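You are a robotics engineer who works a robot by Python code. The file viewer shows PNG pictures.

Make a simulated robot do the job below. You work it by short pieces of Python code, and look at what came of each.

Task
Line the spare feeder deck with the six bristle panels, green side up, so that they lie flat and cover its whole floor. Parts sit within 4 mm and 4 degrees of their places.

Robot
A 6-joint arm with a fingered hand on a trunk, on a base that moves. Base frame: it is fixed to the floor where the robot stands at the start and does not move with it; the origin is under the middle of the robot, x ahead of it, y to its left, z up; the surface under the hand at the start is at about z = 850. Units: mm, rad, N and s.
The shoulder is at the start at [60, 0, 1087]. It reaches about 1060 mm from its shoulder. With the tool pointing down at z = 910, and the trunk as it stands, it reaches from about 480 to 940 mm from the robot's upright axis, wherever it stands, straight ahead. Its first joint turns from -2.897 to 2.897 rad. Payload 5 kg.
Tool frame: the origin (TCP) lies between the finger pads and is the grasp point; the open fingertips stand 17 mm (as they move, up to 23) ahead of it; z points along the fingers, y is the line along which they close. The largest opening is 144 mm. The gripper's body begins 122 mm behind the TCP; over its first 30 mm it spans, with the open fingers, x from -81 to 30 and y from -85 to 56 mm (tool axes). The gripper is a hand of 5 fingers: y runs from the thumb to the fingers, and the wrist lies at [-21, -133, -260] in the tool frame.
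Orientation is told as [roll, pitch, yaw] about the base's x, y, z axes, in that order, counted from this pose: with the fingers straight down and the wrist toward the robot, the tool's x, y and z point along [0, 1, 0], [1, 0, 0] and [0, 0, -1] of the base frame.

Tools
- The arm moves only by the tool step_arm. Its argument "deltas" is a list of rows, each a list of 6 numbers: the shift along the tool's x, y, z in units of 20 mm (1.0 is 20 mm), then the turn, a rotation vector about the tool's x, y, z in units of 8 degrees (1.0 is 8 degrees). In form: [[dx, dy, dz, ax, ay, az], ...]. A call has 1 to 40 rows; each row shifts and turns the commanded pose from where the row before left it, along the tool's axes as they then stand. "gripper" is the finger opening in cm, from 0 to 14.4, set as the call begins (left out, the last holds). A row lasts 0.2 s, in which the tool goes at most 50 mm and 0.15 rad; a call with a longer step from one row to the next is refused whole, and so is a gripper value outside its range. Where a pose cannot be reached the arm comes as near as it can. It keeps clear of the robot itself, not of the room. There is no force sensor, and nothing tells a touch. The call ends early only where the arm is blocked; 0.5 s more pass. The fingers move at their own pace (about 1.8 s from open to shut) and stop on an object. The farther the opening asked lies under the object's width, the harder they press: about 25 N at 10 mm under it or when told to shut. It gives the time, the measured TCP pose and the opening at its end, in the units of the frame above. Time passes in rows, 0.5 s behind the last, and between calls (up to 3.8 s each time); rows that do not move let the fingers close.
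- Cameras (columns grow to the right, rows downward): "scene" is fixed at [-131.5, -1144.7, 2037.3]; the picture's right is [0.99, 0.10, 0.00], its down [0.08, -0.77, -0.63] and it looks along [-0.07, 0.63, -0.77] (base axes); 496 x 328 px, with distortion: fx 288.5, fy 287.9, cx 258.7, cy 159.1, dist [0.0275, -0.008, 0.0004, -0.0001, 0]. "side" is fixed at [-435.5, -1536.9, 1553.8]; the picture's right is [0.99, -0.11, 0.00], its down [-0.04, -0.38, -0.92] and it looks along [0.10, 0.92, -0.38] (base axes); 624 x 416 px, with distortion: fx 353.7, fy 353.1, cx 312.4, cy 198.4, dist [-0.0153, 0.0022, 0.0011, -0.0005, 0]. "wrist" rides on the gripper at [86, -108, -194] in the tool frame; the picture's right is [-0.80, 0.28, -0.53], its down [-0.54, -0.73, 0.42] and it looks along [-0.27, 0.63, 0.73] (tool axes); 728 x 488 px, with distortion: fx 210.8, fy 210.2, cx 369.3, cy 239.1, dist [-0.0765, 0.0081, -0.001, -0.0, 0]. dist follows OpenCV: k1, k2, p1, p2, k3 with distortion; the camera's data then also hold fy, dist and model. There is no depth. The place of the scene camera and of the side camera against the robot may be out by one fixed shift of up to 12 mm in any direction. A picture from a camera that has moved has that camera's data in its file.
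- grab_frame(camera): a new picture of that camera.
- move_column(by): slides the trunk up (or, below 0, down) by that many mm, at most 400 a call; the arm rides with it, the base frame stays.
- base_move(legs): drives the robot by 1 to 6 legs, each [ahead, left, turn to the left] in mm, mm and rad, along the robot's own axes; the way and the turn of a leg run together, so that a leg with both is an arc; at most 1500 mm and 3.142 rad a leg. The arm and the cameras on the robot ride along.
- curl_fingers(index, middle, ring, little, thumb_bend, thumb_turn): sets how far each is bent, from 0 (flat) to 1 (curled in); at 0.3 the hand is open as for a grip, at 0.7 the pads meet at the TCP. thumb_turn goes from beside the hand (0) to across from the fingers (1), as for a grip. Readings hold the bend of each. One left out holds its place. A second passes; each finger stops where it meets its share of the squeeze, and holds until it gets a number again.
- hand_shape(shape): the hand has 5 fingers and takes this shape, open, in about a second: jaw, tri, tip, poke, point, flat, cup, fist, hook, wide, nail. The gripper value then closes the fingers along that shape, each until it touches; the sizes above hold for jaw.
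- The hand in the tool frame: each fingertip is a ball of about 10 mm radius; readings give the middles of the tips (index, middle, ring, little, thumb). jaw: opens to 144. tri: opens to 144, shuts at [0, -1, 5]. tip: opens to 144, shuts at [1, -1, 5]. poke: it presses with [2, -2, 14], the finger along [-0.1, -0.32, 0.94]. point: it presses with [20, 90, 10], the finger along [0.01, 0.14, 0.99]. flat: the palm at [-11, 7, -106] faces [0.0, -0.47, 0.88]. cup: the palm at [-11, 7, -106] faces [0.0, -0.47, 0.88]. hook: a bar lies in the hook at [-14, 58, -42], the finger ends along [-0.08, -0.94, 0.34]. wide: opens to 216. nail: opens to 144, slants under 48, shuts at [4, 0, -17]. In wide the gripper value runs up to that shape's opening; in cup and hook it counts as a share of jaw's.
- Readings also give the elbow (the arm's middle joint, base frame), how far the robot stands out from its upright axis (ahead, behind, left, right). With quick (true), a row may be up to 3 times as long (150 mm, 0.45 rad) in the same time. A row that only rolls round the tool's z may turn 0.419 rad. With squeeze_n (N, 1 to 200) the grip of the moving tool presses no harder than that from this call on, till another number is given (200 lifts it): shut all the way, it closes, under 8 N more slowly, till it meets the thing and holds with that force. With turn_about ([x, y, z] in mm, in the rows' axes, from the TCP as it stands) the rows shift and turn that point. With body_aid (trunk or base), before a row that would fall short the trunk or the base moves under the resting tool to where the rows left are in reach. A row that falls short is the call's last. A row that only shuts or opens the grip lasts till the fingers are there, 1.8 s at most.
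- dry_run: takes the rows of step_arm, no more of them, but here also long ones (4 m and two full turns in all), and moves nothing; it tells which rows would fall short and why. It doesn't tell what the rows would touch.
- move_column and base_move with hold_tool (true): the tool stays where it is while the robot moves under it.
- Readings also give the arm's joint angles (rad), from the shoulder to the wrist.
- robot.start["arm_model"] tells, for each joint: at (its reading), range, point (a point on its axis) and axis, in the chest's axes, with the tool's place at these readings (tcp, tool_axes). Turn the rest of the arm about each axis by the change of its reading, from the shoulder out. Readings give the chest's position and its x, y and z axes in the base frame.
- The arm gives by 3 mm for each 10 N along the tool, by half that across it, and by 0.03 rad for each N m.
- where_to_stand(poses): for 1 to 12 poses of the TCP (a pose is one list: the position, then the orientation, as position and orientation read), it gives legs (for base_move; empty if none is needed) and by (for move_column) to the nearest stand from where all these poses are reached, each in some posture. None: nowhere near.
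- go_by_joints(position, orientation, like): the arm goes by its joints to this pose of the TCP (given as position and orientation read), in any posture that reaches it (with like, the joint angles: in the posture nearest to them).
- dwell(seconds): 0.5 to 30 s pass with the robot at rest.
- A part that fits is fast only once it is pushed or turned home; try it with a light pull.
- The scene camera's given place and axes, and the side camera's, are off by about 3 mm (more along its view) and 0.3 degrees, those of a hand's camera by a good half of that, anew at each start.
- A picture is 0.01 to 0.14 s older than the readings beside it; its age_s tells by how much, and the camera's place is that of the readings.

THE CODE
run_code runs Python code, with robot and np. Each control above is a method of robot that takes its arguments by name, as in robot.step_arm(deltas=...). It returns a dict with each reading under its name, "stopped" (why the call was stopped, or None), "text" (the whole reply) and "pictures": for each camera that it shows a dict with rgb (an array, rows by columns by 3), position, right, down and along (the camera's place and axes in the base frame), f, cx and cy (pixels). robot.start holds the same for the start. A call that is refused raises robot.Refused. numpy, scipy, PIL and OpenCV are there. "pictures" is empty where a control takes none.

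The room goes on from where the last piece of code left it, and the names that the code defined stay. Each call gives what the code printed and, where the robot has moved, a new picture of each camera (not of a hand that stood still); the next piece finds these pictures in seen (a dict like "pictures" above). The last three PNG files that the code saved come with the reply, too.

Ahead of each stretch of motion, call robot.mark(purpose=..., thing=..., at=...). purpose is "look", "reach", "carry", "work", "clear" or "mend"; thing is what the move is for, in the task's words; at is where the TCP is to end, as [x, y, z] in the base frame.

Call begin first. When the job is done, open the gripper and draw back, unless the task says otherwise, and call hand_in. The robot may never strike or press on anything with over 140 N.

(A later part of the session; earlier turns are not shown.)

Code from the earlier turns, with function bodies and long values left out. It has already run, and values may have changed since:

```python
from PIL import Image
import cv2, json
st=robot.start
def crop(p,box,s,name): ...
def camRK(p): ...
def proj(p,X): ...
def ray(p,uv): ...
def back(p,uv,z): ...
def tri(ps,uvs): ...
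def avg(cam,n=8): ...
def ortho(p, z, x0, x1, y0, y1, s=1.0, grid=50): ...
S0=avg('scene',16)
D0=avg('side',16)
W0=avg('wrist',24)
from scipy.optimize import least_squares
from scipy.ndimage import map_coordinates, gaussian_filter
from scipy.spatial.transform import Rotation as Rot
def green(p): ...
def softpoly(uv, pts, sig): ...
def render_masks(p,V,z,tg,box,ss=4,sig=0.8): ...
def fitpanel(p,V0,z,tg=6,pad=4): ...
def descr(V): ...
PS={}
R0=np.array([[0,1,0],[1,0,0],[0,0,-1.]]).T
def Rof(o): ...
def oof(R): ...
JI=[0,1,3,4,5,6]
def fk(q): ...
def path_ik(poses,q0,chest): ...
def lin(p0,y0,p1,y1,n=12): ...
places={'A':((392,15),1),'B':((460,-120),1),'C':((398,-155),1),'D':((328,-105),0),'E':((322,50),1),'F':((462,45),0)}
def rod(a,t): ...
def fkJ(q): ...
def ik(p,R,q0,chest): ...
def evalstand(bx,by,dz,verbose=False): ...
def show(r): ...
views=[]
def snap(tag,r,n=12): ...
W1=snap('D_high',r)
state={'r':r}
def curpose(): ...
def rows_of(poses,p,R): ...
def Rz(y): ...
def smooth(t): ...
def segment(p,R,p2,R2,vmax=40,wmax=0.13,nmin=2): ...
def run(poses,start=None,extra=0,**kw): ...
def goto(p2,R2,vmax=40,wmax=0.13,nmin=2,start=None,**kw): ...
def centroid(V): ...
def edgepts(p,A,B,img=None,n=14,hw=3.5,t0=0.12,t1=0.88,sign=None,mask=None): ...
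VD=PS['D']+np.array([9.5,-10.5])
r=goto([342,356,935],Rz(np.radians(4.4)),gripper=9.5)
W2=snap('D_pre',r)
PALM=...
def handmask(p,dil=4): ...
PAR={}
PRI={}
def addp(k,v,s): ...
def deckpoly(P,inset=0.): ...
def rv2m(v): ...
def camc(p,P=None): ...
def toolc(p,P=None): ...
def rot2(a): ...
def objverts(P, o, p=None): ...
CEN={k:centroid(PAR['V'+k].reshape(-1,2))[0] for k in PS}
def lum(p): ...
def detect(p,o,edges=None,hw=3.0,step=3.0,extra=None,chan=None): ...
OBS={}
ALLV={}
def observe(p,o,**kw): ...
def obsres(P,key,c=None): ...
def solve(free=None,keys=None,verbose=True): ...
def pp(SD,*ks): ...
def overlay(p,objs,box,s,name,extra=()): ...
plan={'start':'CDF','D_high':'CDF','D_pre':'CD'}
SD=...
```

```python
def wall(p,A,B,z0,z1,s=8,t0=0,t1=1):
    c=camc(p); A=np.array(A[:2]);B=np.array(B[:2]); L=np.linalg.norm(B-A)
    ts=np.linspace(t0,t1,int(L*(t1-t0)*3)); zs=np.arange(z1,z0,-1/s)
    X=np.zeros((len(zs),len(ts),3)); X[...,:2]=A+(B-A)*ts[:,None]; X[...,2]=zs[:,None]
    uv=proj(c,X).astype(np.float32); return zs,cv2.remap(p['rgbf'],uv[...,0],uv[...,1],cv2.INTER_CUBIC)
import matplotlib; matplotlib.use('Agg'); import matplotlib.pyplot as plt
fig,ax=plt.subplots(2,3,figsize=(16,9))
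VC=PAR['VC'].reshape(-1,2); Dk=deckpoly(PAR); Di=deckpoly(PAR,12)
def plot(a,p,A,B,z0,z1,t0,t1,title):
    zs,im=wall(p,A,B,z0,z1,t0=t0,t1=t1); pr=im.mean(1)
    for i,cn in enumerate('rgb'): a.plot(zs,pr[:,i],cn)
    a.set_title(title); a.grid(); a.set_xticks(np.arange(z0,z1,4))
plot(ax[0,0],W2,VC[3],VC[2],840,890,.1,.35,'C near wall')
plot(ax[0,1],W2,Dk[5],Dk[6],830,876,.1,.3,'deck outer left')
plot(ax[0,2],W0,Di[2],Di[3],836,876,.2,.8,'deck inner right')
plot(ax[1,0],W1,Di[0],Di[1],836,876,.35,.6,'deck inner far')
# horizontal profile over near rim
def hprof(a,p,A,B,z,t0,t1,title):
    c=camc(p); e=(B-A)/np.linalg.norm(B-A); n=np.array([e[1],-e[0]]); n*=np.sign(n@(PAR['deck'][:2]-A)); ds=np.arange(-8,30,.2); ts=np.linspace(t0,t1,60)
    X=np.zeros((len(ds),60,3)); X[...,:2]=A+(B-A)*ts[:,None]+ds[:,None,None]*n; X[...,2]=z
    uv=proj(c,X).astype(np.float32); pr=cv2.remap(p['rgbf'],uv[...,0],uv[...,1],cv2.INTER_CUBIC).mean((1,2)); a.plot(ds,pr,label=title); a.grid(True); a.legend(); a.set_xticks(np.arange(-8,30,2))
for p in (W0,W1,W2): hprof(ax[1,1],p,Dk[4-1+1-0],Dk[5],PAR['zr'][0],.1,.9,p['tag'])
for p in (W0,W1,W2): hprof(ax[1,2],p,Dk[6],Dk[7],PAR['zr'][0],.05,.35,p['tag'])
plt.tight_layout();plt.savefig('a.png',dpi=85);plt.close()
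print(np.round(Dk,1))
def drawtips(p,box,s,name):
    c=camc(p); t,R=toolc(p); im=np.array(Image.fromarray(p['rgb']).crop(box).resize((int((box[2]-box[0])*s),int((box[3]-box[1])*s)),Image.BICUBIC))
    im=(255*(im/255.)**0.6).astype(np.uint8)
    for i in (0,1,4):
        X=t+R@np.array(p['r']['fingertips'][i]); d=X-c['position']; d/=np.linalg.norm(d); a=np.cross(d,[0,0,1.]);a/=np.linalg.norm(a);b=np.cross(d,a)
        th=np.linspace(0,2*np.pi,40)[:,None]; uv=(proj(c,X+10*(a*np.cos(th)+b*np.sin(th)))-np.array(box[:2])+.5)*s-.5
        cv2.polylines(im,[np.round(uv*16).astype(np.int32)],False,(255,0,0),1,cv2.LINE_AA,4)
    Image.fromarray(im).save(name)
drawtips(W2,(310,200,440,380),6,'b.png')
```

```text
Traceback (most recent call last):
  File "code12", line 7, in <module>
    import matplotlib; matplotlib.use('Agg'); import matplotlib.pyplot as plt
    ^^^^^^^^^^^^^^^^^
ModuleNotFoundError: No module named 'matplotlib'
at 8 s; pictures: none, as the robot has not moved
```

```python
VC=PAR['VC'].reshape(-1,2); Dk=deckpoly(PAR); Di=deckpoly(PAR,12); print(np.round(Dk,1))
def plot(p,A,B,z0,z1,t0,t1,title):
    zs,im=wall(p,A,B,z0,z1,s=1,t0=t0,t1=t1); pr=im.mean(1)
    print(title); print(' '.join(f"{z:.0f}:{v.mean():.0f}/{v[1]-.65*v[0]-.35*v[2]:.0f}" for z,v in zip(zs,pr)))
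plot(W2,VC[3],VC[2],850,886,.1,.35,'C near wall')
plot(W2,Dk[6],Dk[7],836,870,.1,.3,'deck outer left')
plot(W0,Di[2],Di[3],842,872,.2,.8,'deck inner right')
plot(W1,Di[0],Di[1],842,872,.35,.6,'deck inner far')
def hprof(p,A,B,z,t0,t1,title,ds=np.arange(-4,22,1.)):
    c=camc(p); e=(B-A)/np.linalg.norm(B-A); n=np.array([e[1],-e[0]]); n*=np.sign(n@(PAR['deck'][:2]-A)); ts=np.linspace(t0,t1,60)
    X=np.zeros((len(ds),60,3)); X[...,:2]=A+(B-A)*ts[:,None]+ds[:,None,None]*n; X[...,2]=z
    uv=proj(c,X).astype(np.float32); pr=cv2.remap(p['rgbf'],uv[...,0],uv[...,1],cv2.INTER_CUBIC).mean((1,2)); print(title,' '.join(f"{d:.0f}:{v:.0f}" for d,v in zip(ds,pr)))
for p in (W0,W1,W2): hprof(p,Dk[4],Dk[5],PAR['zr'][0],.1,.9,p['tag']+' near')
def drawtips(p,box,s,name):
    c=camc(p); t,R=toolc(p); im=np.array(Image.fromarray(p['rgb']).crop(box).resize((int((box[2]-box[0])*s),int((box[3]-box[1])*s)),Image.BICUBIC))
    im=(255*(im/255.)**0.6).astype(np.uint8)
    for i in (0,1,4):
        X=t+R@np.array(p['r']['fingertips'][i]); d=X-c['position']; d/=np.linalg.norm(d); a=np.cross(d,[0,0,1.]);a/=np.linalg.norm(a);b=np.cross(d,a)
        th=np.linspace(0,2*np.pi,40)[:,None]; uv=(proj(c,X+10*(a*np.cos(th)+b*np.sin(th)))-np.array(box[:2])+.5)*s-.5
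        cv2.polylines(im,[np.round(uv*16).astype(np.int32)],False,(255,0,0),1,cv2.LINE_AA,4)
    Image.fromarray(im).save(name)
drawtips(W2,(310,180,440,380),6,'b.png')
crop(D0,(460,225,550,272),12,'a.png')
```

```text
[[ 505.7   84.1]
 [ 508.3 -206.1]
 [ 480.7 -234.2]
 [ 341.2 -235.5]
 [ 282.8 -178.1]
 [ 280.3   93.5]
 [ 317.7  131.6]
 [ 456.1  132.8]]
C near wall
886:62/28 885:63/28 884:63/28 883:64/27 882:65/27 881:66/27 880:65/26 879:62/25 878:57/24 877:50/23 876:44/22 875:39/19 874:38/17 873:42/14 872:50/11 871:61/9 870:72/6 869:79/4 868:81/3 867:76/2 866:66/1 865:54/1 864:43/1 863:34/1 862:30/1 861:31/1 860:35/1 859:41/1 858:47/1 857:54/1 856:60/1 855:65/1 854:70/1 853:73/1 852:77/1 851:79/1
deck outer left
870:196/-6 869:197/-6 868:198/-6 867:198/-5 866:196/-5 865:188/-5 864:171/-4 863:146/-4 862:119/-3 861:98/-3 860:85/-2 859:80/-2 858:79/-2 857:78/-2 856:75/-2 855:73/-2 854:70/-2 853:68/-1 852:65/-1 851:64/-1 850:63/-1 849:63/-1 848:67/-1 847:72/-1 846:79/-0 845:84/-0 844:88/-0 843:92/-0 842:95/-0 841:98/-0 840:101/-0 839:104/-0 838:107/-0 837:110/-0
deck inner right
872:154/-2 871:162/-3 870:172/-3 869:181/-4 868:187/-4 867:190/-4 866:188/-5 865:184/-5 864:176/-5 863:163/-5 862:148/-5 861:134/-5 860:124/-4 859:120/-4 858:122/-5 857:130/-5 856:143/-5 855:157/-5 854:170/-5 853:183/-5 852:191/-6 851:194/-6 850:196/-6 849:199/-6 848:200/-6 847:201/-6 846:202/-6 845:204/-6 844:205/-6 843:206/-6
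deck inner far
872:209/-5 871:209/-5 870:208/-5 869:206/-5 868:202/-5 867:198/-5 866:193/-5 865:187/-5 864:181/-5 863:174/-5 862:168/-5 861:164/-5 860:160/-5 859:159/-5 858:160/-5 857:162/-5 856:165/-5 855:169/-5 854:173/-5 853:177/-5 852:181/-5 851:184/-5 850:186/-5 849:188/-6 848:189/-6 847:190/-6 846:191/-6 845:191/-6 844:191/-6 843:192/-6
start near -4:112 -3:113 -2:123 -1:143 0:169 1:193 2:208 3:213 4:214 5:213 6:213 7:212 8:210 9:205 10:196 11:187 12:180 13:179 14:181 15:185 16:189 17:192 18:195 19:197 20:199 21:201
D_high near -4:109 -3:109 -2:118 -1:139 0:168 1:193 2:206 3:209 4:208 5:207 6:207 7:207 8:206 9:201 10:191 11:180 12:172 13:170 14:172 15:176 16:181 17:185 18:188 19:191 20:194 21:196
D_pre near -4:108 -3:111 -2:119 -1:139 0:168 1:194 2:208 3:211 4:210 5:209 6:208 7:209 8:208 9:204 10:196 11:185 12:178 13:178 14:182 15:187 16:190 17:193 18:196 19:198 20:201 21:203
at 8 s; pictures: b.png, a.png
```

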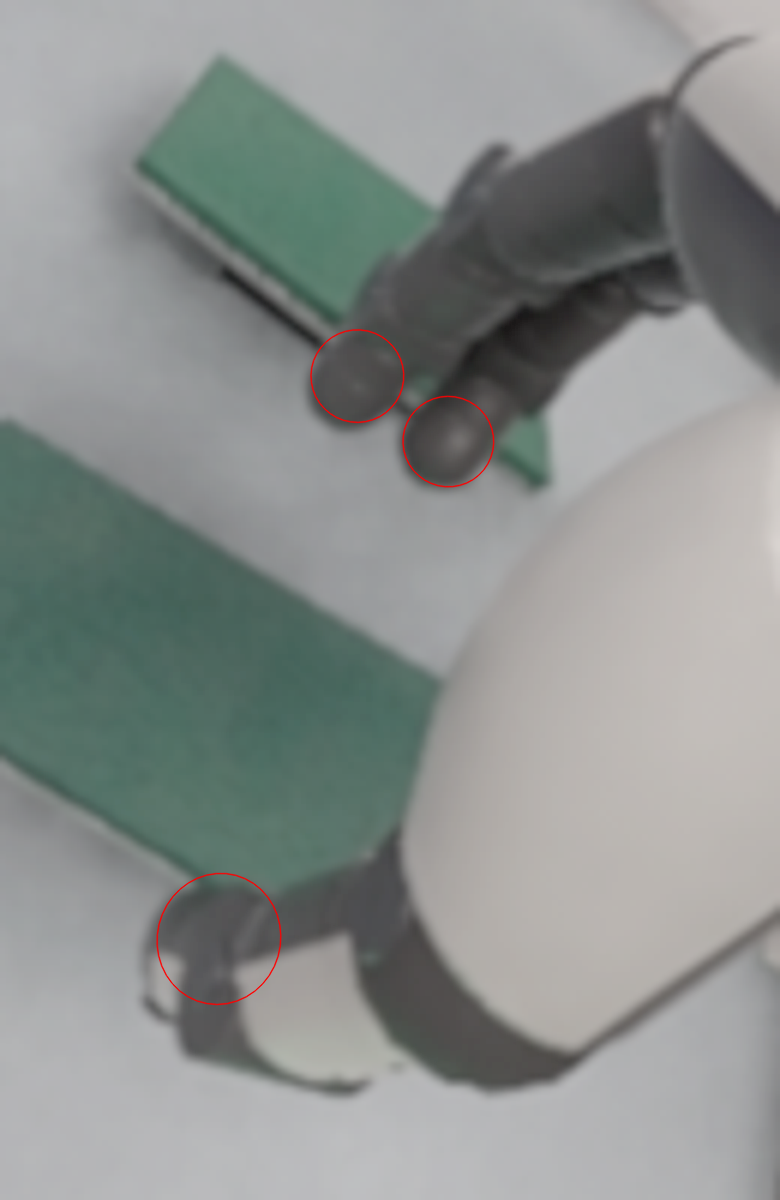

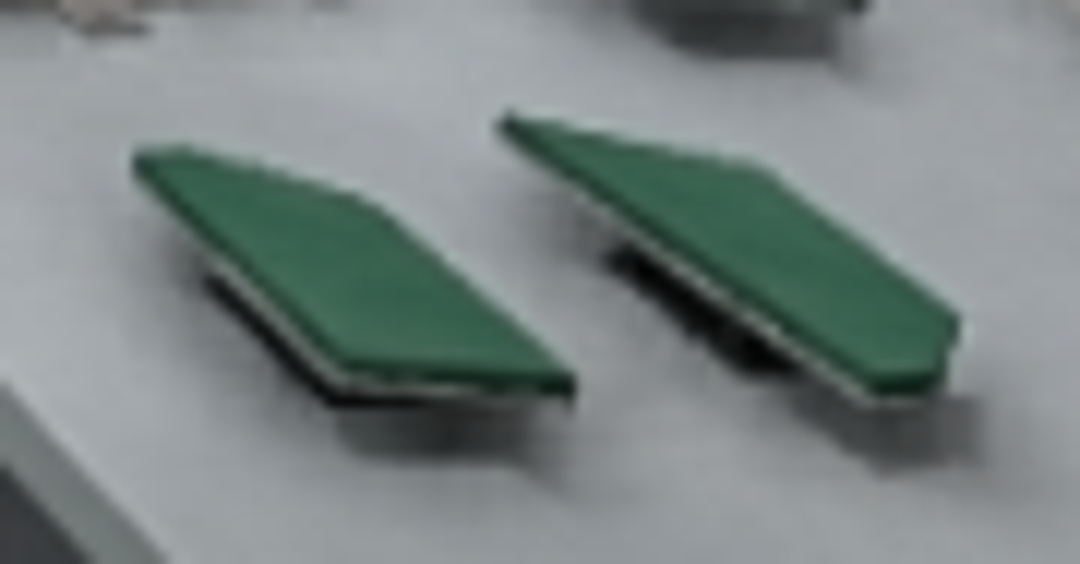

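```python
TILT=Rot.from_rotvec([-0.022,0,0]).as_matrix()
def Rg(y): return Rz(y)@TILT
def grasp(k,depth=3.3,shift=0.):
    V=PAR['V'+k].reshape(-1,2); c,_=centroid(V); e=V[1]-V[0]; e/=np.linalg.norm(e); n=np.array([-e[1],e[0]]); n*=np.sign(n[0])
    c=c+shift*np.array([-n[1],n[0]])
    ts=[]
    for i in range(len(V)):
        A,B=V[i],V[(i+1)%len(V)]; M=np.c_[n,A-B]
        if abs(np.linalg.det(M))<1e-6: continue
        t,u=np.linalg.solve(M,A-c)
        if 0<=u<=1: ts.append(t)
    m=c+n*(max(ts)+min(ts))/2
    return np.r_[m,PAR['zp'][0]-depth+5.3],np.arctan2(n[1],n[0]),max(ts)-min(ts)
PRI['zt']=(np.array([849.]),np.array([2.])); SD=solve(verbose=False); pp(SD,'zp','zt','zr')
g,y,w=grasp('D'); print(g,np.degrees(y),w)
r=goto(g,Rg(y),vmax=20)
W3=snap('D_at',r)
for rep in range(2):
    for o in ['D','C','deck']: observe(W3,o)
    observe(W3,'tab',edges=[0,2]); SD=solve(verbose=rep)
pp(SD,'zp','zt','zr','deck','mount','vD_at'); print(grasp('D'))
overlay(W3,list('CD')+['deck','tab'],(150,120,600,480),3,'a.png')
```

```text
zp [878.947] +- [1.552]
zt [847.038] +- [1.536]
zr [864.114] +- [1.512]
[341.97478244 354.69274029 880.94671951] 4.41853553705182 67.04891347569327
{'stopped': None, 'clock': 9.6, 'position': [342.4, 355.6, 881.9], 'orientation': [-0.003, -0.018, 0.079], 'finger_gap': 95.4, 'joint angles': [-0.81, 0.133, 0.0, 2.046, -1.0, 0.695, 1.162], 'robot x, y, heading': [-159.9, -0.8, 0.001], 'chest position': [-159.6, 1.1, 997.1]}
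tips [[12.2, 58.3, 6.2], [-13.4, 57.5, 6.3], [-34.5, -10.2, -78.7], [-50.3, -12.4, -88.2], [-0.4, -58.3, 4.2]]
miss [0.4 0.9 1. ] [-0.0033  0.0038  0.0018]
S0/A:21,0.02 S0/B:25,0.04 S0/C:9,0.02 S0/D:13,0.07 S0/E:22,0.05 S0/F:21,0.04 S0/deck:50,0.08 D0/A:19,0.06 D0/B:23,0.07 D0/C:7,0.10 D0/D:13,0.12 D0/E:24,0.06 D0/F:22,0.10 D0/deck:40,0.05 S0/tab:51,0.14 start/C:49,0.07 start/D:70,0.07 start/F:19,0.04 start/deck:73,0.06 start/tab:190,0.09 D_high/C:57,0.07 D_high/D:78,0.08 D_high/F:20,0.05 D_high/deck:60,0.06 D_high/tab:213,0.07 D_pre/C:29,0.04 D_pre/D:73,0.08 D_pre/deck:69,0.06 D_pre/tab:208,0.13 D_at/D:73,0.10 D_at/C:35,0.07 D_at/deck:72,0.06 D_at/tab:220,0.11
zp [880.256] +- [1.411]
zt [848.113] +- [1.442]
zr [865.221] +- [1.4]
deck [394.158, -50.867, 0.009, 367.009, 224.909, 49.516, 27.792, 58.133, 37.607] +- [1.007, 1.026, 0.002, 1.392, 0.981, 1.59, 0.893, 0.621, 0.337]
mount [-0.5842, 0.1786, -0.3179, -0.0004, -0.0005, -0.0012] +- [1.216, 1.17, 1.353, 0.002, 0.001, 0.002]
vD_at [-0.1322, -0.3386, -1.1188, 0.0013, 0.0, 0.0] +- [0.301, 0.259, 0.316, 0.001, 0.001, 0.001]
(array([341.9290042 , 354.29463315, 882.25578986]), np.float64(0.07745014620242703), np.float64(66.60044161207803))
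at 10 s; pictures: scene, wrist, side, a.png
```

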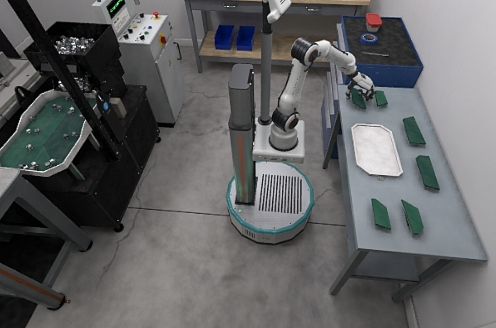

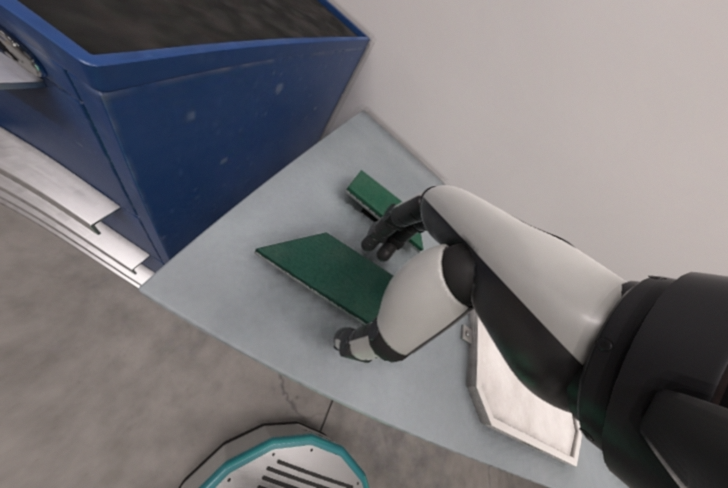

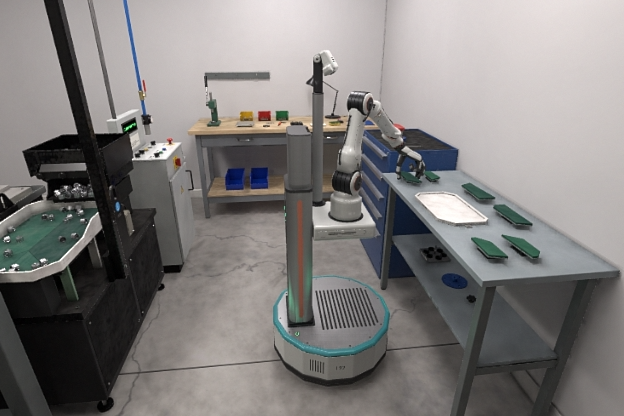

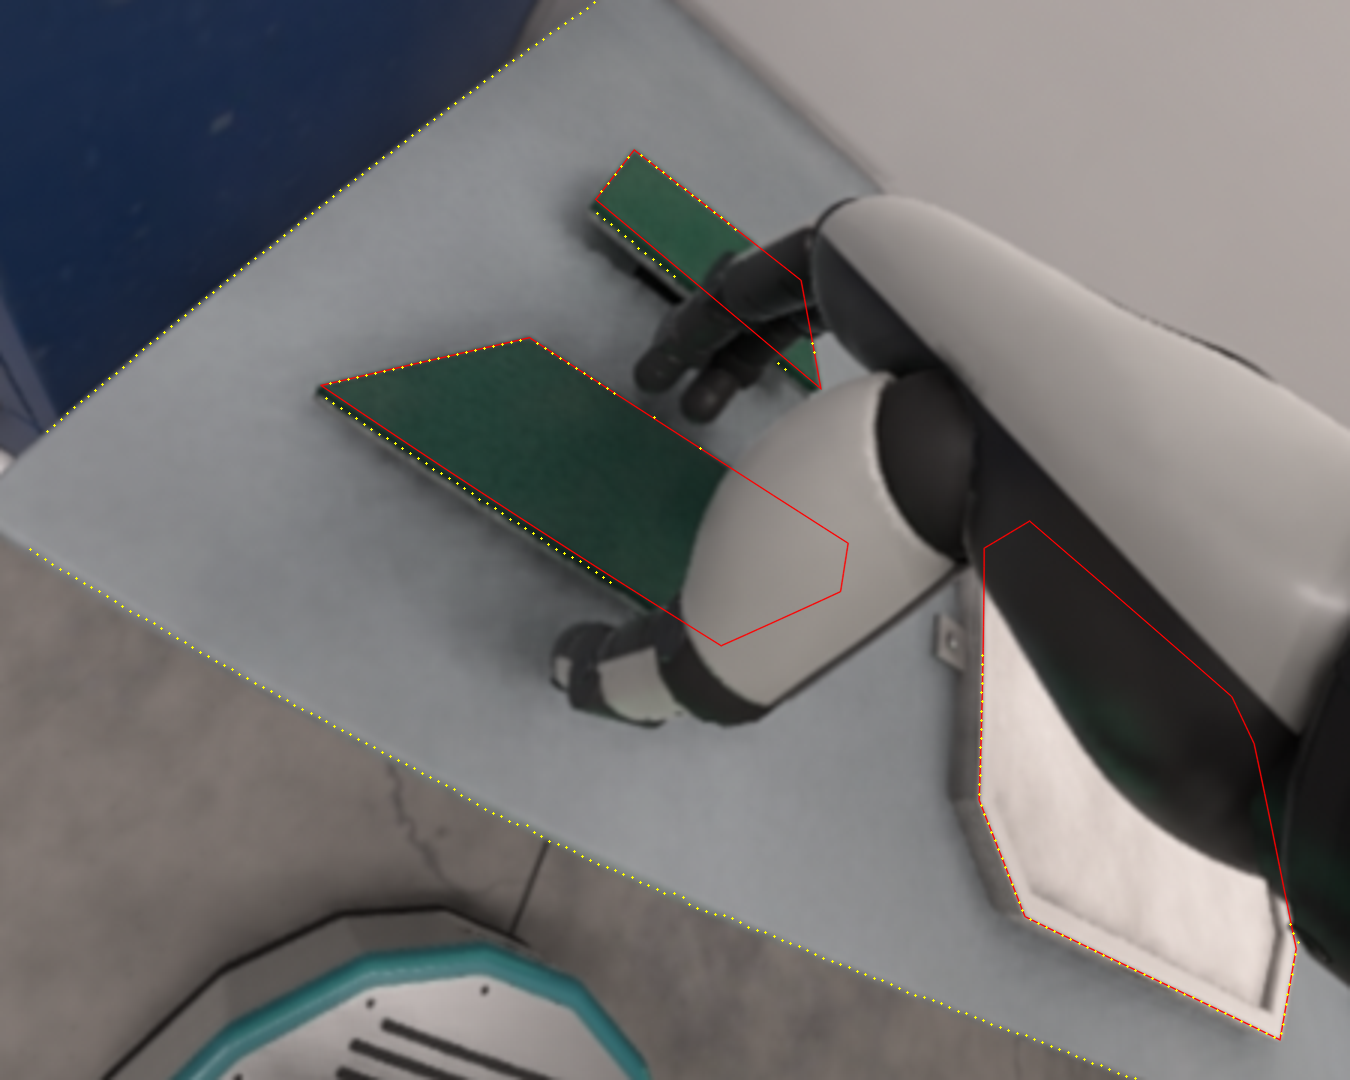

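```python
def grip(cm,n=1,**kw):
    r=robot.step_arm(deltas=[[0]*6]*n,gripper=cm,**kw); state['r']=r; show(r); return r
r=grip(5.0,squeeze_n=12)
W4=snap('D_grip',r)
overlay(W4,list('CD')+['deck','tab'],(200,180,480,400),4.5,'a.png')
```

```text
{'stopped': None, 'clock': 11.1, 'position': [342.2, 355.5, 881.7], 'orientation': [-0.003, -0.018, 0.079], 'finger_gap': 63.2, 'joint angles': [-0.81, 0.133, 0.0, 2.046, -1.0, 0.695, 1.164], 'robot x, y, heading': [-159.9, -0.8, 0.001], 'chest position': [-159.7, 1.1, 997.0]}
tips [[11.5, 41.8, 5.7], [-12.8, 41.2, 5.1], [-35.0, -10.0, -86.0], [-50.6, -10.6, -94.2], [0.1, -42.6, 4.3]]
at 11 s; pictures: scene, wrist, side, a.png
```

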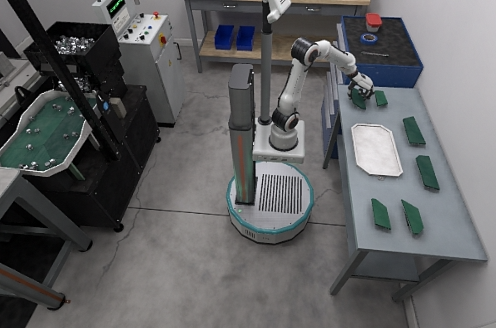

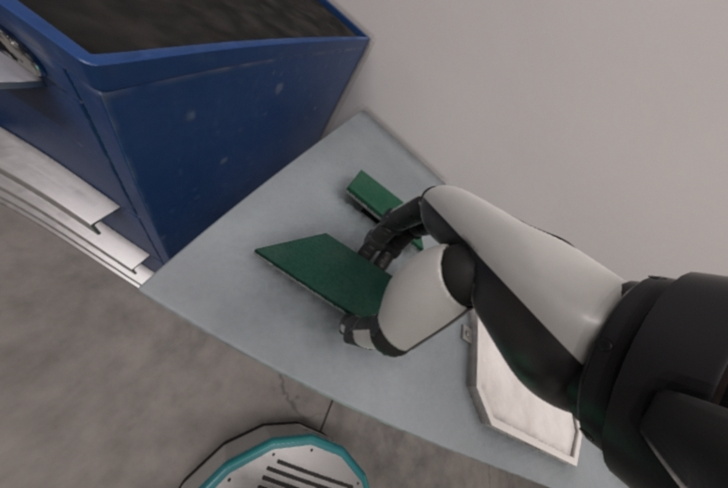

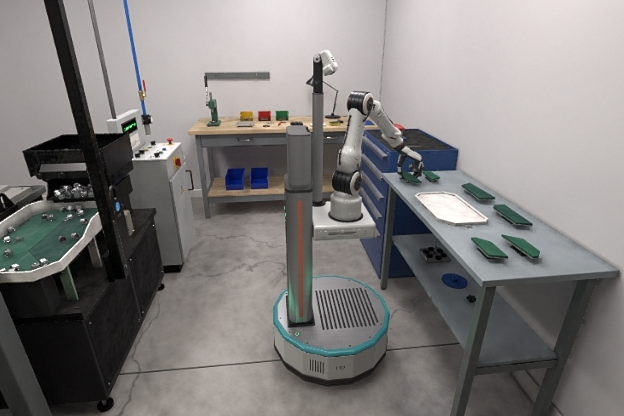

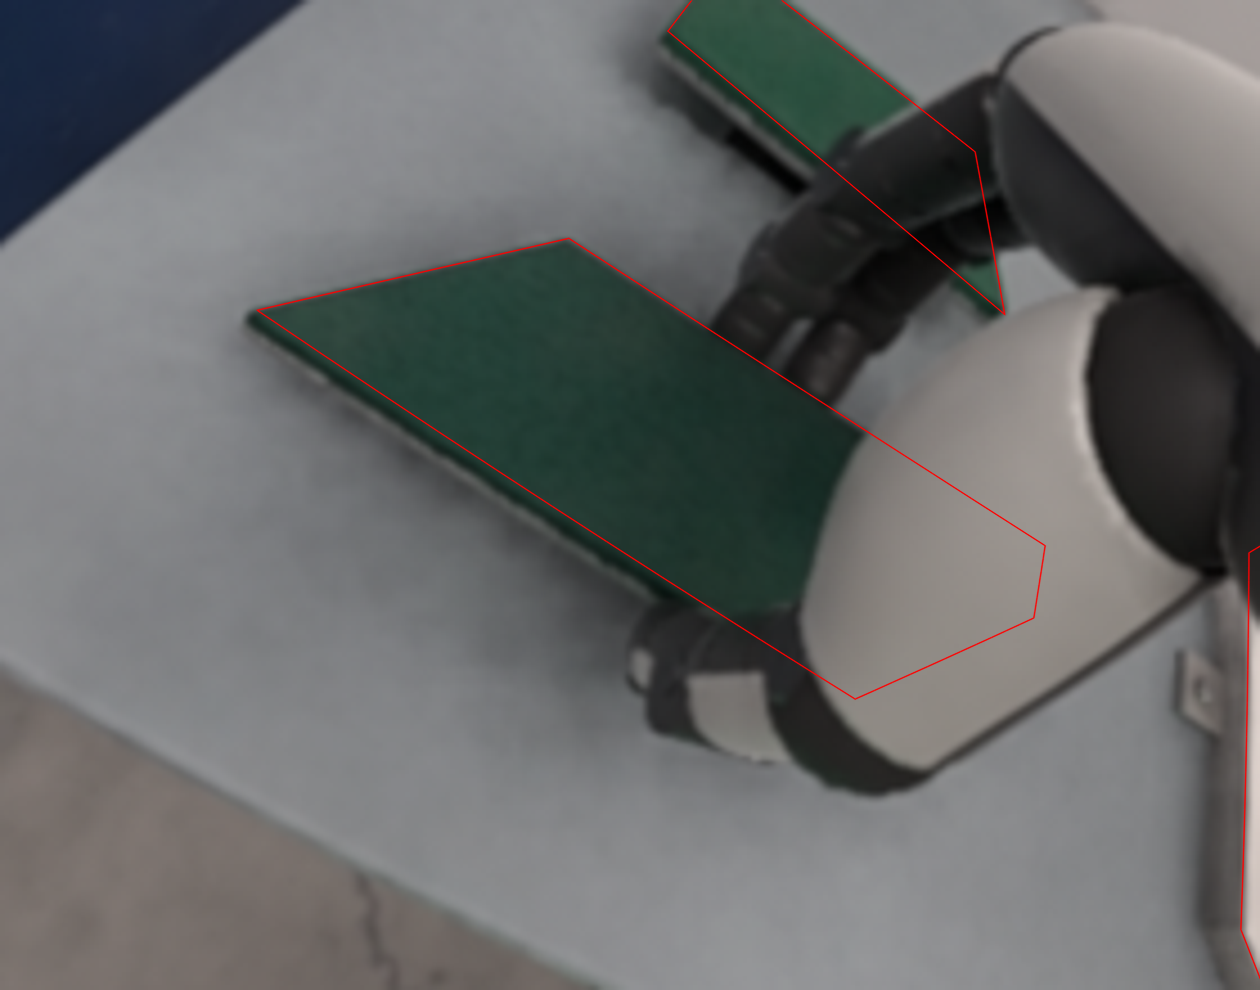

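```python
RIMT=11.
rimE={'A':{1:6},'C':{3:2},'B':{2:0,3:1,4:2},'F':{0:0,3:6,4:7},'D':{1:2,2:3,3:4},'E':{0:4,1:5,2:6}}
cuts=[[('D',0),('E',3),('A',0),('C',0)],[('A',2),('C',2),('F',2),('B',0)],[('D',4),('E',4)],[('A',3),('C',1)],[('F',1),('B',1)]]
def placed(k,x): return (PAR['V'+k].reshape(-1,2)-CEN[k])@rot2(x[2]).T+x[:2]
def outn(V,i):
    e=V[(i+1)%len(V)]-V[i]; n=np.array([e[1],-e[0]])/np.linalg.norm(e); return n*np.sign(n@(V[i]-V.mean(0)))
def layout(verbose=True):
    Di=deckpoly(PAR,RIMT); ks='ABCDEF'
    x0=np.concatenate([[*places[k][0],np.pi*places[k][1]] for k in ks]).astype(float)
    L0=[]
    for c in cuts:
        k,i=c[0]; V=placed(k,x0[3*ks.index(k):][:3]); n=outn(V,i); L0+=[np.arctan2(n[1],n[0]),n@(V[i]-PAR['deck'][:2])]
    def res(x,lab=None):
        Vs={k:placed(k,x[3*j:3*j+3]) for j,k in enumerate(ks)}; out=[]
        for k in ks:
            V=Vs[k]
            for i,d in rimE[k].items():
                n=outn(Di,d); L=np.linalg.norm(V[i]-V[(i+1)%len(V)]); gs=[n@(Di[d]-v) for v in (V[i],V[(i+1)%len(V)])]
                out+=[(g-x[-1])*min(1,L/60) for g in gs]
                if lab is not None: lab.append((k,i,'rim',np.round(gs,1)))
        for j,c in enumerate(cuts):
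            n=np.array([np.cos(x[18+2*j]),np.sin(x[18+2*j])])
            for k,i in c:
                V=Vs[k]; s=np.sign(outn(V,i)@n); gs=[s*(x[19+2*j]-n@(v-PAR['deck'][:2])) for v in (V[i],V[(i+1)%len(V)])]; out+=[g-x[-2] for g in gs]
                if lab is not None: lab.append((k,i,'cut%d'%j,np.round(gs,1)))
        out.append((x[-1]-x[-2])*1.0)
        return np.array(out)
    r=least_squares(res,np.r_[x0,L0,1,1],loss='soft_l1',f_scale=0.6); lab=[]; res(r.x,lab)
    if verbose:
        print('half gap',r.x[-2].round(2),'rim gap',r.x[-1].round(2)); print('; '.join(f'{a}{b} {c} {d}' for a,b,c,d in lab))
    return {k:r.x[3*j:3*j+3] for j,k in enumerate(ks)}
LAY=layout(); print({k:np.round(v,3) for k,v in LAY.items()})
def drawlay(name,poses,s=3):
    im=np.full((int(260*s),int(400*s),3),255,np.uint8); f=lambda V:np.round(np.c_[(150-V[:,1])*s,(525-V[:,0])*s]*16).astype(np.int32)
    for V in (deckpoly(PAR),deckpoly(PAR,RIMT)): cv2.polylines(im,[f(V)],True,(0,0,0),1,cv2.LINE_AA,4)
    for k,x in poses.items():
        cv2.fillPoly(im,[f(placed(k,x))],(40,140,70),cv2.LINE_AA,4); cv2.putText(im,k,tuple((f(x[None,:2])[0]//16).tolist()),0,1,(255,255,255),2)
    Image.fromarray(im).save(name)
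drawlay('a.png',LAY)
```

```text
half gap 1.32 rim gap 2.69
A1 rim [2.5 3.7]; B2 rim [2.3 2.5]; B3 rim [3.1 1.7]; B4 rim [2.8 3.5]; C3 rim [3.1 2.9]; D1 rim [2.7 2.5]; D2 rim [2.  3.3]; D3 rim [2.7 2.6]; E0 rim [2.7 2.6]; E1 rim [2.1 1.8]; E2 rim [4.6 3.9]; F0 rim [2.3 2.8]; F3 rim [4.1 4.4]; F4 rim [2.8 2.9]; D0 cut0 [1.2 1.4]; E3 cut0 [1.2 1. ]; A0 cut0 [1.8 0.8]; C0 cut0 [0.9 1.2]; A2 cut1 [0.9 1.5]; C2 cut1 [1.4 0.8]; F2 cut1 [1.1 1.4]; B0 cut1 [1.3 0.9]; D4 cut2 [2.1 0.3]; E4 cut2 [0.4 2.1]; A3 cut3 [1.8 1.3]; C1 cut3 [1.3 1.8]; F1 cut4 [3.7 1.2]; B1 cut4 [1.2 2.9]
{'A': array([390.319,  21.646,   3.143]), 'B': array([ 459.526, -121.18 ,    3.137]), 'C': array([ 397.301, -150.713,    3.143]), 'D': array([ 3.30088e+02, -1.18681e+02,  1.00000e-03]), 'E': array([324.316,  40.245,   3.137]), 'F': array([ 4.61438e+02,  4.23350e+01, -2.00000e-03])}
at 11 s; pictures: a.png
```

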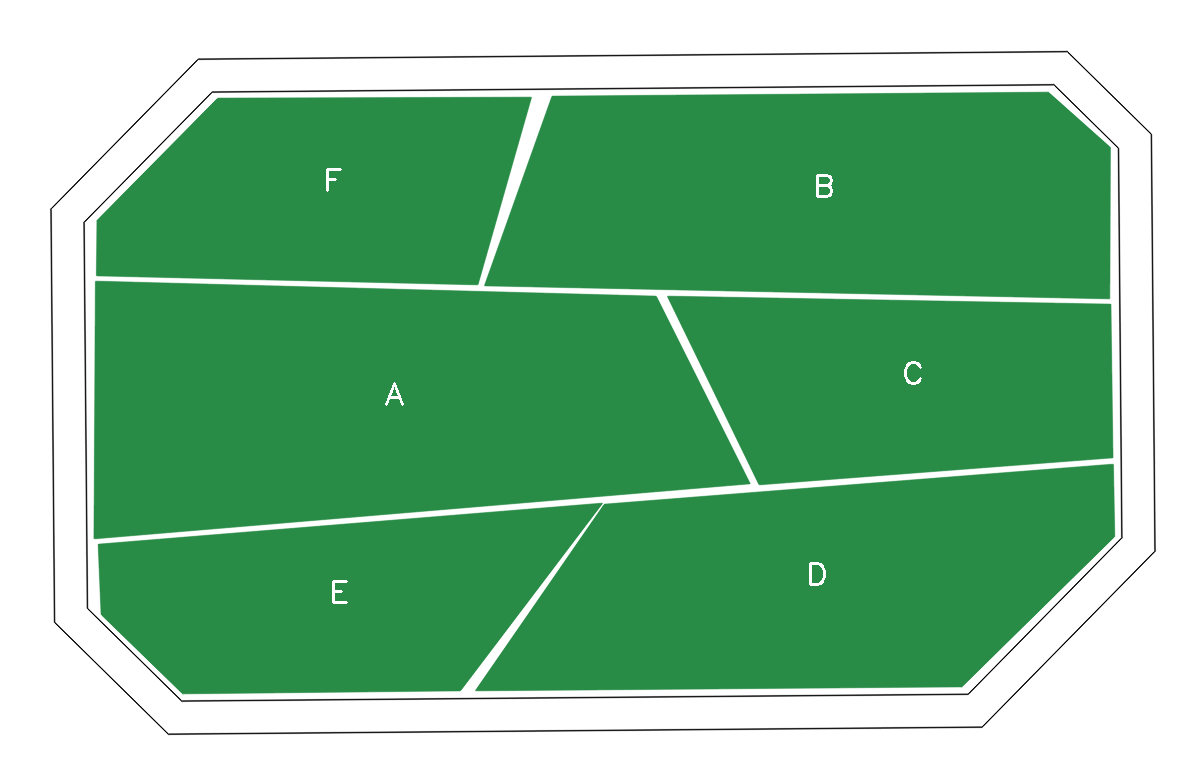

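```python
from scipy.interpolate import BSpline
def curve(pts,p_R,R2,vmax=45,wmax=0.135,turn=None,trange=(0.1,0.92),ramp=3.0):
    # B-spline through control points, eased speed; orientation follows over trange of the length
    pts=np.array(pts,float); k=min(2,len(pts)-1); kn=np.r_[[0]*k,np.linspace(0,1,len(pts)-k+1),[1]*k]
    u=np.linspace(0,1,600); X=BSpline(kn,pts,k)(u); s=np.r_[0,np.cumsum(np.linalg.norm(np.diff(X,axis=0),axis=1))]; s/=s[-1]
    f=np.clip((s-trange[0])/(trange[1]-trange[0]),0,1); f=0.6*f+0.4*smooth(f)
    R1=p_R
    if turn is None:
        rv=Rot.from_matrix(R1.T@R2).as_rotvec(); Rf=lambda t:R1@rv2m(rv*t); ang=np.linalg.norm(rv)
    else:
        Rt=lambda t:rv2m([0,0,turn*t])@R1; rv=Rot.from_matrix(Rt(1).T@R2).as_rotvec(); Rf=lambda t:Rt(t)@rv2m(rv*t); ang=abs(turn)+np.linalg.norm(rv)
    dt=np.maximum(np.linalg.norm(np.diff(X,axis=0),axis=1)/vmax,np.diff(f)*ang/wmax); T=np.r_[0,np.cumsum(dt)]
    tot=T[-1]; rp=min(ramp,tot); n=int(np.ceil(tot+rp)); tt=np.linspace(0,n,20*n+1); v=np.minimum(1,np.minimum(tt,n-tt)/rp); S=np.cumsum(v); S=(S-S[0])/(S[-1]-S[0])*tot
    out=[]
    for j in range(1,n+1):
        Tj=S[20*j]; out.append((np.array([np.interp(Tj,T,X[:,a]) for a in range(3)]),Rf(np.interp(Tj,T,f))))
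    return out
def checkpath(poses):
    r=state['r']; o=path_ik(poses,np.array(r['joint angles']),np.array(r['chest position'])); a=np.array([x for x,e in o])
    print('rows',len(poses),'min',np.round(a.min(0)[JI],2),'max',np.round(a.max(0)[JI],2),'step',np.round(np.abs(np.diff(a,axis=0)).max(),2),'err',round(max(e for x,e in o),1))
    p,R=curpose(); d=robot.dry_run(deltas=rows_of(poses,p,R)); print(d['text'][:300])
def sethold(k,p):
    t,R=toolc(p); B=R@R0.T; d=B.T@(np.r_[CEN[k],PAR['zp'][0]]-t); e=Rot.from_matrix(B.T).as_euler('zyx')
    addp(k+'h',[*d,e[2],e[1],e[0]],[1.0,0.6,0.5,.012,.01,.015])
def placepose(k,x,ztop):
    h=PAR[k+'h']; Rh=Rot.from_euler('zyx',[h[5],h[4],h[3]]).as_matrix(); B=rv2m([0,0,x[2]])@Rh.T
    return np.r_[x[:2],ztop]-B@h[:3],B@R0
addp('zl',PAR['zr'][0]+4,2)
sethold('D',W3); print(PAR['Dh'])
tp,tR=placepose('D',LAY['D'],PAR['zp'][0]+14); print(tp,oof(tR))
p,R=curpose()
path=curve([p,p+[0,0,45],tp+[0,60,35],tp],R,tR)
checkpath(path)
robot.mark(purpose='carry',thing='first bristle panel to the near-right corner of the deck',at=[float(v) for v in tp-[0,0,14]])
r=run(path)
W5=snap('D_hover',r)
overlay(W5,['Dh','deck'],(150,120,600,480),3,'a.png')
```

```text
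[ 0.61592399  0.36889012 -0.53594367  0.00173745  0.01805562 -0.07901835]
[ 329.49397747 -119.09813194  894.7811659 ] [-0.00173745 -0.01805562  0.07978233]
rows 14 min [-0.81 -0.35  2.04 -0.99  0.48 -1.28] max [0.47 0.12 2.41 0.59 0.72 1.14] step 0.33 err 0.0
every row is in reach
fingertips at the last pose, as now bent (base frame): [[370.0, -104.0, 889.0], [372.0, -129.0, 890.0], [321.0, -155.0, 980.0], [321.0, -171.0, 988.0], [287.0, -123.0, 889.0]]
{'stopped': None, 'clock': 14.9, 'position': [328.4, -120.8, 894.0], 'orientation': [-0.002, -0.021, 0.078], 'finger_gap': 63.0, 'joint angles': [0.478, -0.194, 0.0, 2.368, 0.604, 0.578, -1.292], 'robot x, y, heading': [-159.9, -0.8, 0.001], 'chest position': [-160.1, -0.2, 997.0]}
tips [[11.5, 41.8, 5.7], [-12.8, 41.2, 5.1], [-35.9, -6.1, -92.3], [-52.8, -7.4, -99.5], [0.1, -42.6, 4.3]]
miss [-1.1 -1.7 -0.8] [-0.     -0.003  -0.0018]
at 15 s; pictures: scene, wrist, side, a.png
```

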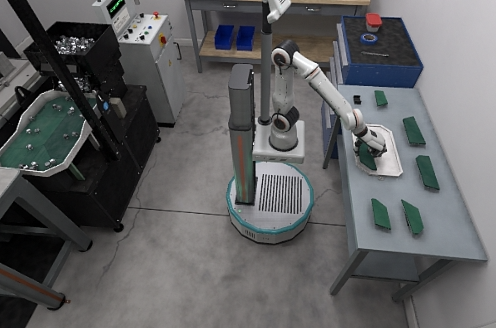

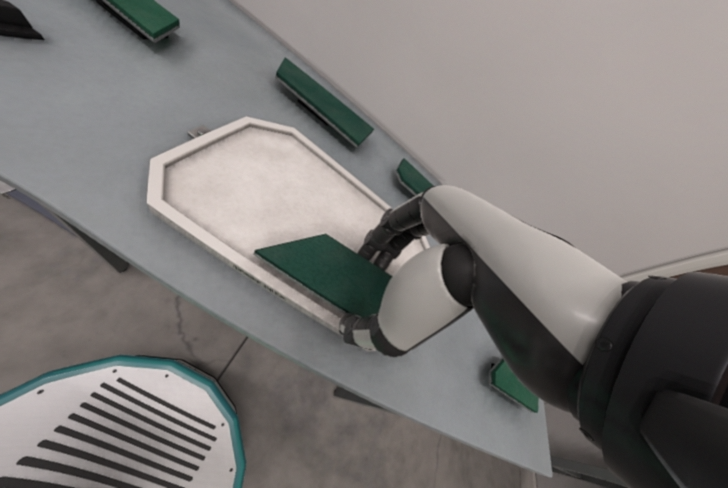

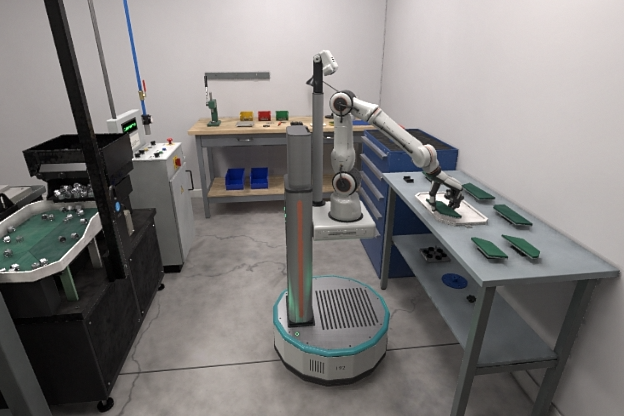

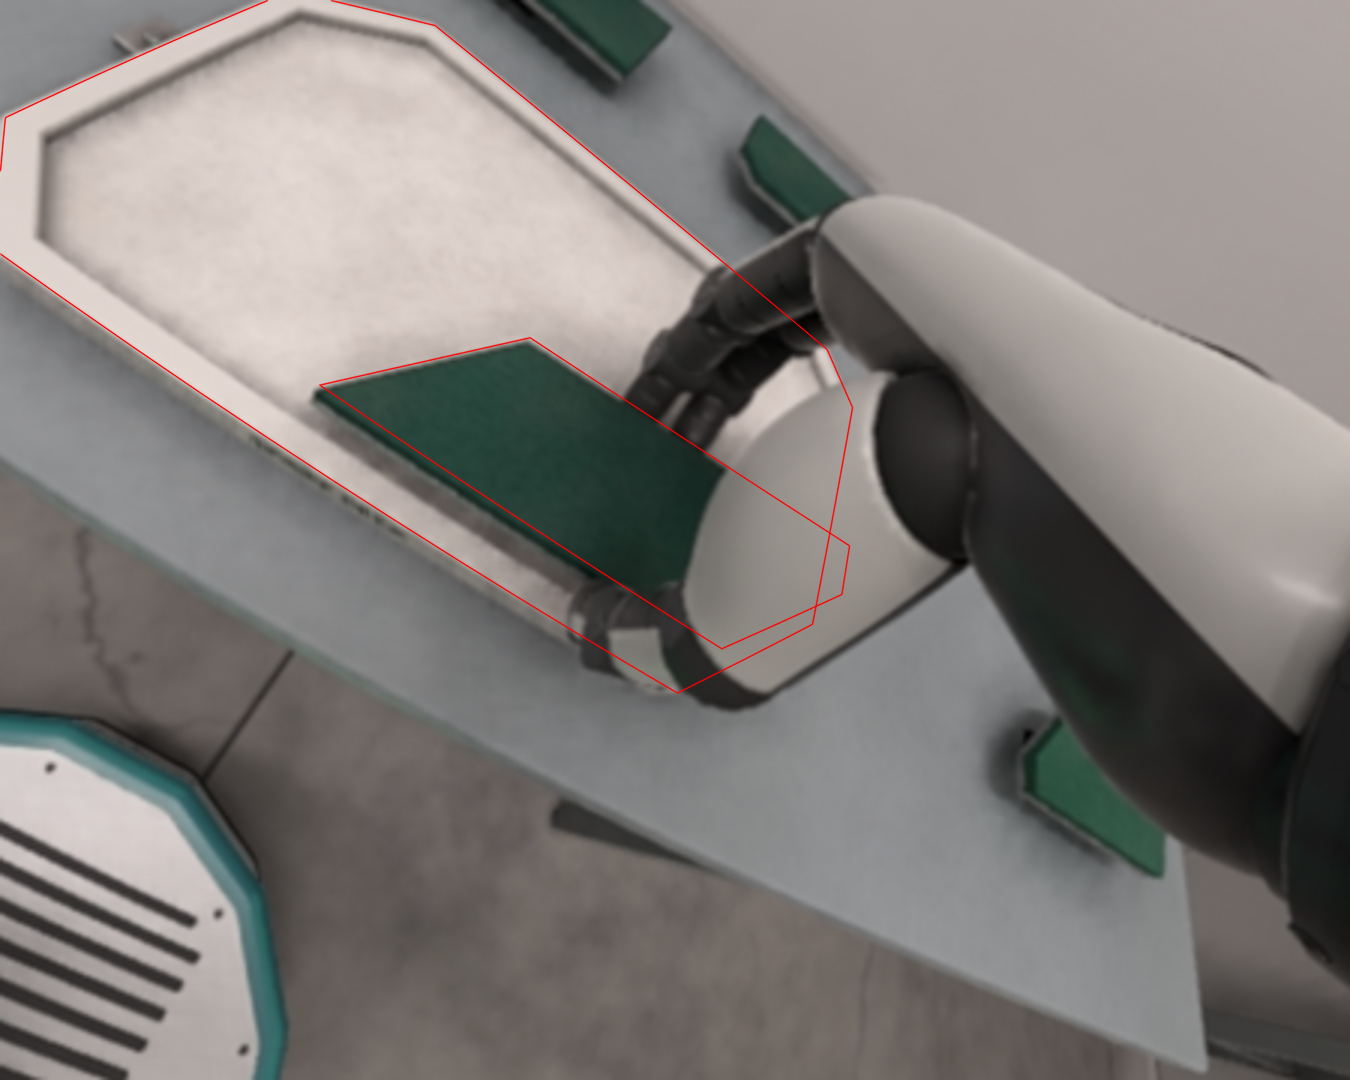

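```python
addp('rimt',11.5,1.5)
_objverts=objverts
def objverts(P,o,p=None):
    if o=='din': return np.c_[deckpoly(P,P['rimt'][0]),np.full(8,P['zr'][0])],np.array([0,0,-1.])
    return _objverts(P,o,p)
NP=('deck','tab','din')
def occl(p,objs,dil=4,th=12):
    m=np.zeros(p['rgb'].shape[:2],np.uint8); c=camc(p)
    for o in objs:
        X,dn=objverts(PAR,o,p); n=len(X)
        E=np.vstack([X[i]+(X[(i+1)%n]-X[i])*np.linspace(0,1,8)[:,None] for i in range(n)])
        for d in np.linspace(0,th,5):
            uv=proj(c,E+dn*d); uv=uv[uv[:,0]>-5000]
            if len(uv)>2: cv2.fillPoly(m,[np.round(uv).astype(np.int32)],1)
    return cv2.dilate(m,np.ones((2*dil+1,2*dil+1),np.uint8))
def detect(p,o,edges=None,hw=3.0,step=3.0,extra=None,chan=None,faronly=False):
    c=camc(p); X,dn=objverts(PAR,o,p); n=len(X); m=p['mask'] if 'mask' in p else p.setdefault('mask',handmask(p)); H,Wd=m.shape
    if extra is not None: m=m|extra
    ispanel=o not in NP; img=(green(p) if ispanel else lum(p)) if chan is None else chan
    if o=='tab': img=p['rgbf'][...,1]
    obs=[]; cen=X.mean(0)
    for i in (edges if edges is not None else range(n)):
        A,B=X[i],X[(i+1)%n]; e=(B-A)/np.linalg.norm(B-A)
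        no=np.cross(e,dn); 
        if o=='tab': no=np.array([-1.,0,0]) if i==0 else np.array([0,1.,0])
        elif no@(A-cen)<0: no=-no
        if o=='din':
            no=-no; Mi=(A+B)/2
            if no@(c['position']-Mi)<60: continue
        near=bool(no@(c['position']-A)>0) and ispanel
        if near and faronly: continue
        if near: A=A+dn*PAR['te'][0];B=B+dn*PAR['te'][0]
        ts=np.linspace(0,1,400); uvs=proj(c,A+(B-A)*ts[:,None]); ok=uvs[:,0]>-5000
        if ok.sum()<10: continue
        ts=ts[ok];uvs=uvs[ok]; s=np.r_[0,np.cumsum(np.linalg.norm(np.diff(uvs,axis=0),axis=1))]
        mg=3.2 if ispanel else 2.0
        if s[-1]<2*mg: 
            if s[-1]<3.5: continue
            sl=[s[-1]/2]
        else: sl=np.linspace(mg,s[-1]-mg,max(1,int((s[-1]-2*mg)/step)+1)) if s[-1]-2*mg>step else [s[-1]/2]
        for sv in sl:
            t=np.interp(sv,s,ts); Xp=A+(B-A)*t; u=proj(c,Xp); tg=proj(c,Xp+e)-u; tg/=np.linalg.norm(tg); nr=np.array([-tg[1],tg[0]])
            if nr@(proj(c,Xp+no)-u)<0: nr=-nr
            if not(6<u[0]<Wd-6 and 6<u[1]<H-6) or m[int(u[1]),int(u[0])]: continue
            if o=='din' and abs(nr@(proj(c,Xp+dn*8)-u))<2.8: continue
            ss=np.arange(-hw-2,hw+2.01,.25)
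            pts=u+ss[:,None,None]*nr+np.array([-1,0,1.])[None,:,None]*tg
            pr=map_coordinates(img,[pts[...,1],pts[...,0]],order=1).mean(1)
            g=-np.gradient(gaussian_filter(pr,1.6),0.25)
            w=np.abs(ss)<=hw; j=np.argmax(np.where(w,g,-1e9))
            if g[j]<(2.5 if ispanel else 4) or abs(ss[j])>=hw: continue
            ww=np.abs(ss-ss[j])<=(2.0 if ispanel else 1.25); gg=np.clip(g-0.25*g[j],0,None)*ww
            d=(gg*ss).sum()/gg.sum(); uv=u+d*nr
            obs.append((i,near,uv,nr))
    return obs
def obsres(P,key,c=None):
    tag,o=key; p=ALLV[tag]; ob=OBS[key]; c=camc(p,P) if c is None else c
    R=np.array([c['right'],c['down'],c['along']]); X,dn=objverts(P,o,p); n=len(X)
    off=ob['near'][:,None]*dn*P['te'][0]
    A=(X[ob['e']]+off-c['position'])@R.T; B=(X[(ob['e']+1)%n]+off-c['position'])@R.T
    N=np.cross(A,B); a=(N*ob['r0']).sum(1); b=(N*ob['r1']).sum(1)
    ci=0 if 'tcp' in p else (1 if tag[0]=='S' else 2)
    return a/(b-a)-(P['bw'][ci] if o in NP else P['bg'][ci])
def solve(free=None,keys=None,verbose=True,iters=5):
    keys=list(OBS) if keys is None else keys
    free=list(PAR) if free is None else free
    idx=np.cumsum([0]+[len(PAR[k]) for k in free]); sc=np.concatenate([PRI[k][1] for k in free]); x0=np.concatenate([PAR[k] for k in free]); mu=np.concatenate([PRI[k][0] for k in free])
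    def unpack(x):
        P=dict(PAR)
        for i,k in enumerate(free): P[k]=x[idx[i]:idx[i+1]]
        return P
    def deps(key):
        tag,o=key; d=['mount','v'+tag] if 'tcp' in ALLV[tag] else ['shift','c'+tag[0]]
        d+= ['deck','zr','bw','rimt'] if o in('deck','din') else ['tab','zt','bw'] if o=='tab' else ['V'+o[0],'te','bg']+(['zp'] if len(o)==1 else [o,'zl'])
        return [free.index(k) for k in d if k in free]
    x=x0.copy()
    for it in range(iters):
        Hm=np.diag(1/sc**2); g=(x-mu)/sc**2; P=unpack(x)
        for key in keys:
            dd=deps(key)
            if not dd: continue
            r=obsres(P,key); cols=np.concatenate([np.arange(idx[i],idx[i+1]) for i in dd]).astype(int)
            J=np.zeros((len(r),len(cols)))
            for j,cn in enumerate(cols):
                h=min(sc[cn],1)*1e-3; xx=x.copy(); xx[cn]+=h; J[:,j]=(obsres(unpack(xx),key)-r)/h
            w=OBS[key]['w']**2/(1+(r/(0.35 if it>1 else 1.5))**2)
            Hm[np.ix_(cols,cols)]+=J.T@(J*w[:,None]); g[cols]+=J.T@(w*r)
        x=x-np.linalg.solve(Hm,g)
    sd=np.sqrt(np.diag(np.linalg.inv(Hm))); SD={}
    for i,k in enumerate(free): PAR[k]=x[idx[i]:idx[i+1]].copy(); SD[k]=sd[idx[i]:idx[i+1]]
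    if verbose: print(' '.join(f"{k[0]}/{k[1]}:{len(OBS[k]['e'])},{np.median(np.abs(obsres(PAR,k))):.2f}" for k in keys if verbose is True or k[0]==verbose))
    return SD
def addview(p,objs,occ=(),tab=(0,),reps=2,faronly=()):
    for rep in range(reps):
        for o in objs:
            ex=occl(p,[a for a in occ if a!=o and not (o[1:]=='h')]) if occ else None
            observe(p,o,extra=ex,faronly=o in faronly)
        if tab: observe(p,'tab',edges=list(tab),extra=occl(p,occ) if occ else None)
        if rep<reps-1: solve(free=['v'+p['tag']]+[o for o in objs if len(o)==2],keys=[k for k in OBS if k[0]==p['tag']],verbose=False)
    return solve(verbose=p['tag'])
for p in (W0,W1,W2,W3): observe(p,'din')
SD=addview(W5,['Dh','deck','din','A','B','C','F'],occ=['Dh'])
pp(SD,'zp','zt','zr','rimt','te','deck','mount','bg','bw','vD_hover','Dh')
RIMT=PAR['rimt'][0]; LAY=layout(); print({k:np.round(v,3) for k,v in LAY.items()})
overlay(W5,['Dh','deck','din','A','B','C','F','tab'],(90,0,570,440),2.8,'a.png')
```

```text
D_hover/Dh:63,0.06 D_hover/deck:176,0.06 D_hover/din:85,0.10 D_hover/A:80,0.06 D_hover/B:19,0.06 D_hover/C:30,0.10 D_hover/F:20,0.07 D_hover/tab:187,0.16
zp [881.841] +- [0.927]
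zt [848.972] +- [1.134]
zr [867.127] +- [0.917]
rimt [11.82] +- [0.291]
te [6.13] +- [0.328]
deck [394.166, -50.529, 0.008, 364.174, 224.155, 48.832, 27.199, 57.112, 37.306] +- [0.955, 0.965, 0.001, 0.656, 0.429, 0.367, 0.778, 0.383, 0.204]
mount [-2.1557, 0.3987, -1.5716, -0.002, 0.0004, -0.0004] +- [1.029, 1.027, 0.921, 0.001, 0.001, 0.001]
bg [-0.225, -0.131, -0.12] +- [0.084, 0.047, 0.044]
bw [0.235, 0.134, 0.273] +- [0.056, 0.057, 0.064]
vD_hover [0.1827, -0.2122, -0.168, 0.0013, 0.001, 0.0001] +- [0.392, 0.4, 0.332, 0.001, 0.001, 0.001]
Dh [0.204, -0.035, -0.721, -0.004, 0.023, -0.078] +- [0.511, 0.309, 0.48, 0.011, 0.008, 0.005]
half gap 1.06 rim gap 1.09
A1 rim [1.2 0.7]; B2 rim [0.7 1.3]; B3 rim [0.9 0.8]; B4 rim [1.1 1.6]; C3 rim [1.  0.8]; D1 rim [0.8 1. ]; D2 rim [0.9 1.3]; D3 rim [1.  1.2]; E0 rim [1.2 1.2]; E1 rim [-0.1  0.6]; E2 rim [3.3 2. ]; F0 rim [0.8 1.3]; F3 rim [1.1 0.3]; F4 rim [1.4 1.2]; D0 cut0 [1.1 1.2]; E3 cut0 [1.2 0.8]; A0 cut0 [1.1 1.1]; C0 cut0 [1.1 0.9]; A2 cut1 [1.  1.4]; C2 cut1 [0.8 1.1]; F2 cut1 [0.9 1.4]; B0 cut1 [1.4 0.6]; D4 cut2 [1.9 0.1]; E4 cut2 [0.2 1.8]; A3 cut3 [1.  0.9]; C1 cut3 [0.9 1. ]; F1 cut4 [3.6 0.7]; B1 cut4 [0.7 2.6]
{'A': array([390.324,  21.727,   3.141]), 'B': array([ 459.488, -119.369,    3.137]), 'C': array([ 398.201, -151.473,    3.142]), 'D': array([ 329.157, -117.244,   -0.   ]), 'E': array([323.937,  41.56 ,   3.137]), 'F': array([ 4.61941e+02,  4.11830e+01, -1.00000e-03])}
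at 15 s; pictures: a.png
```

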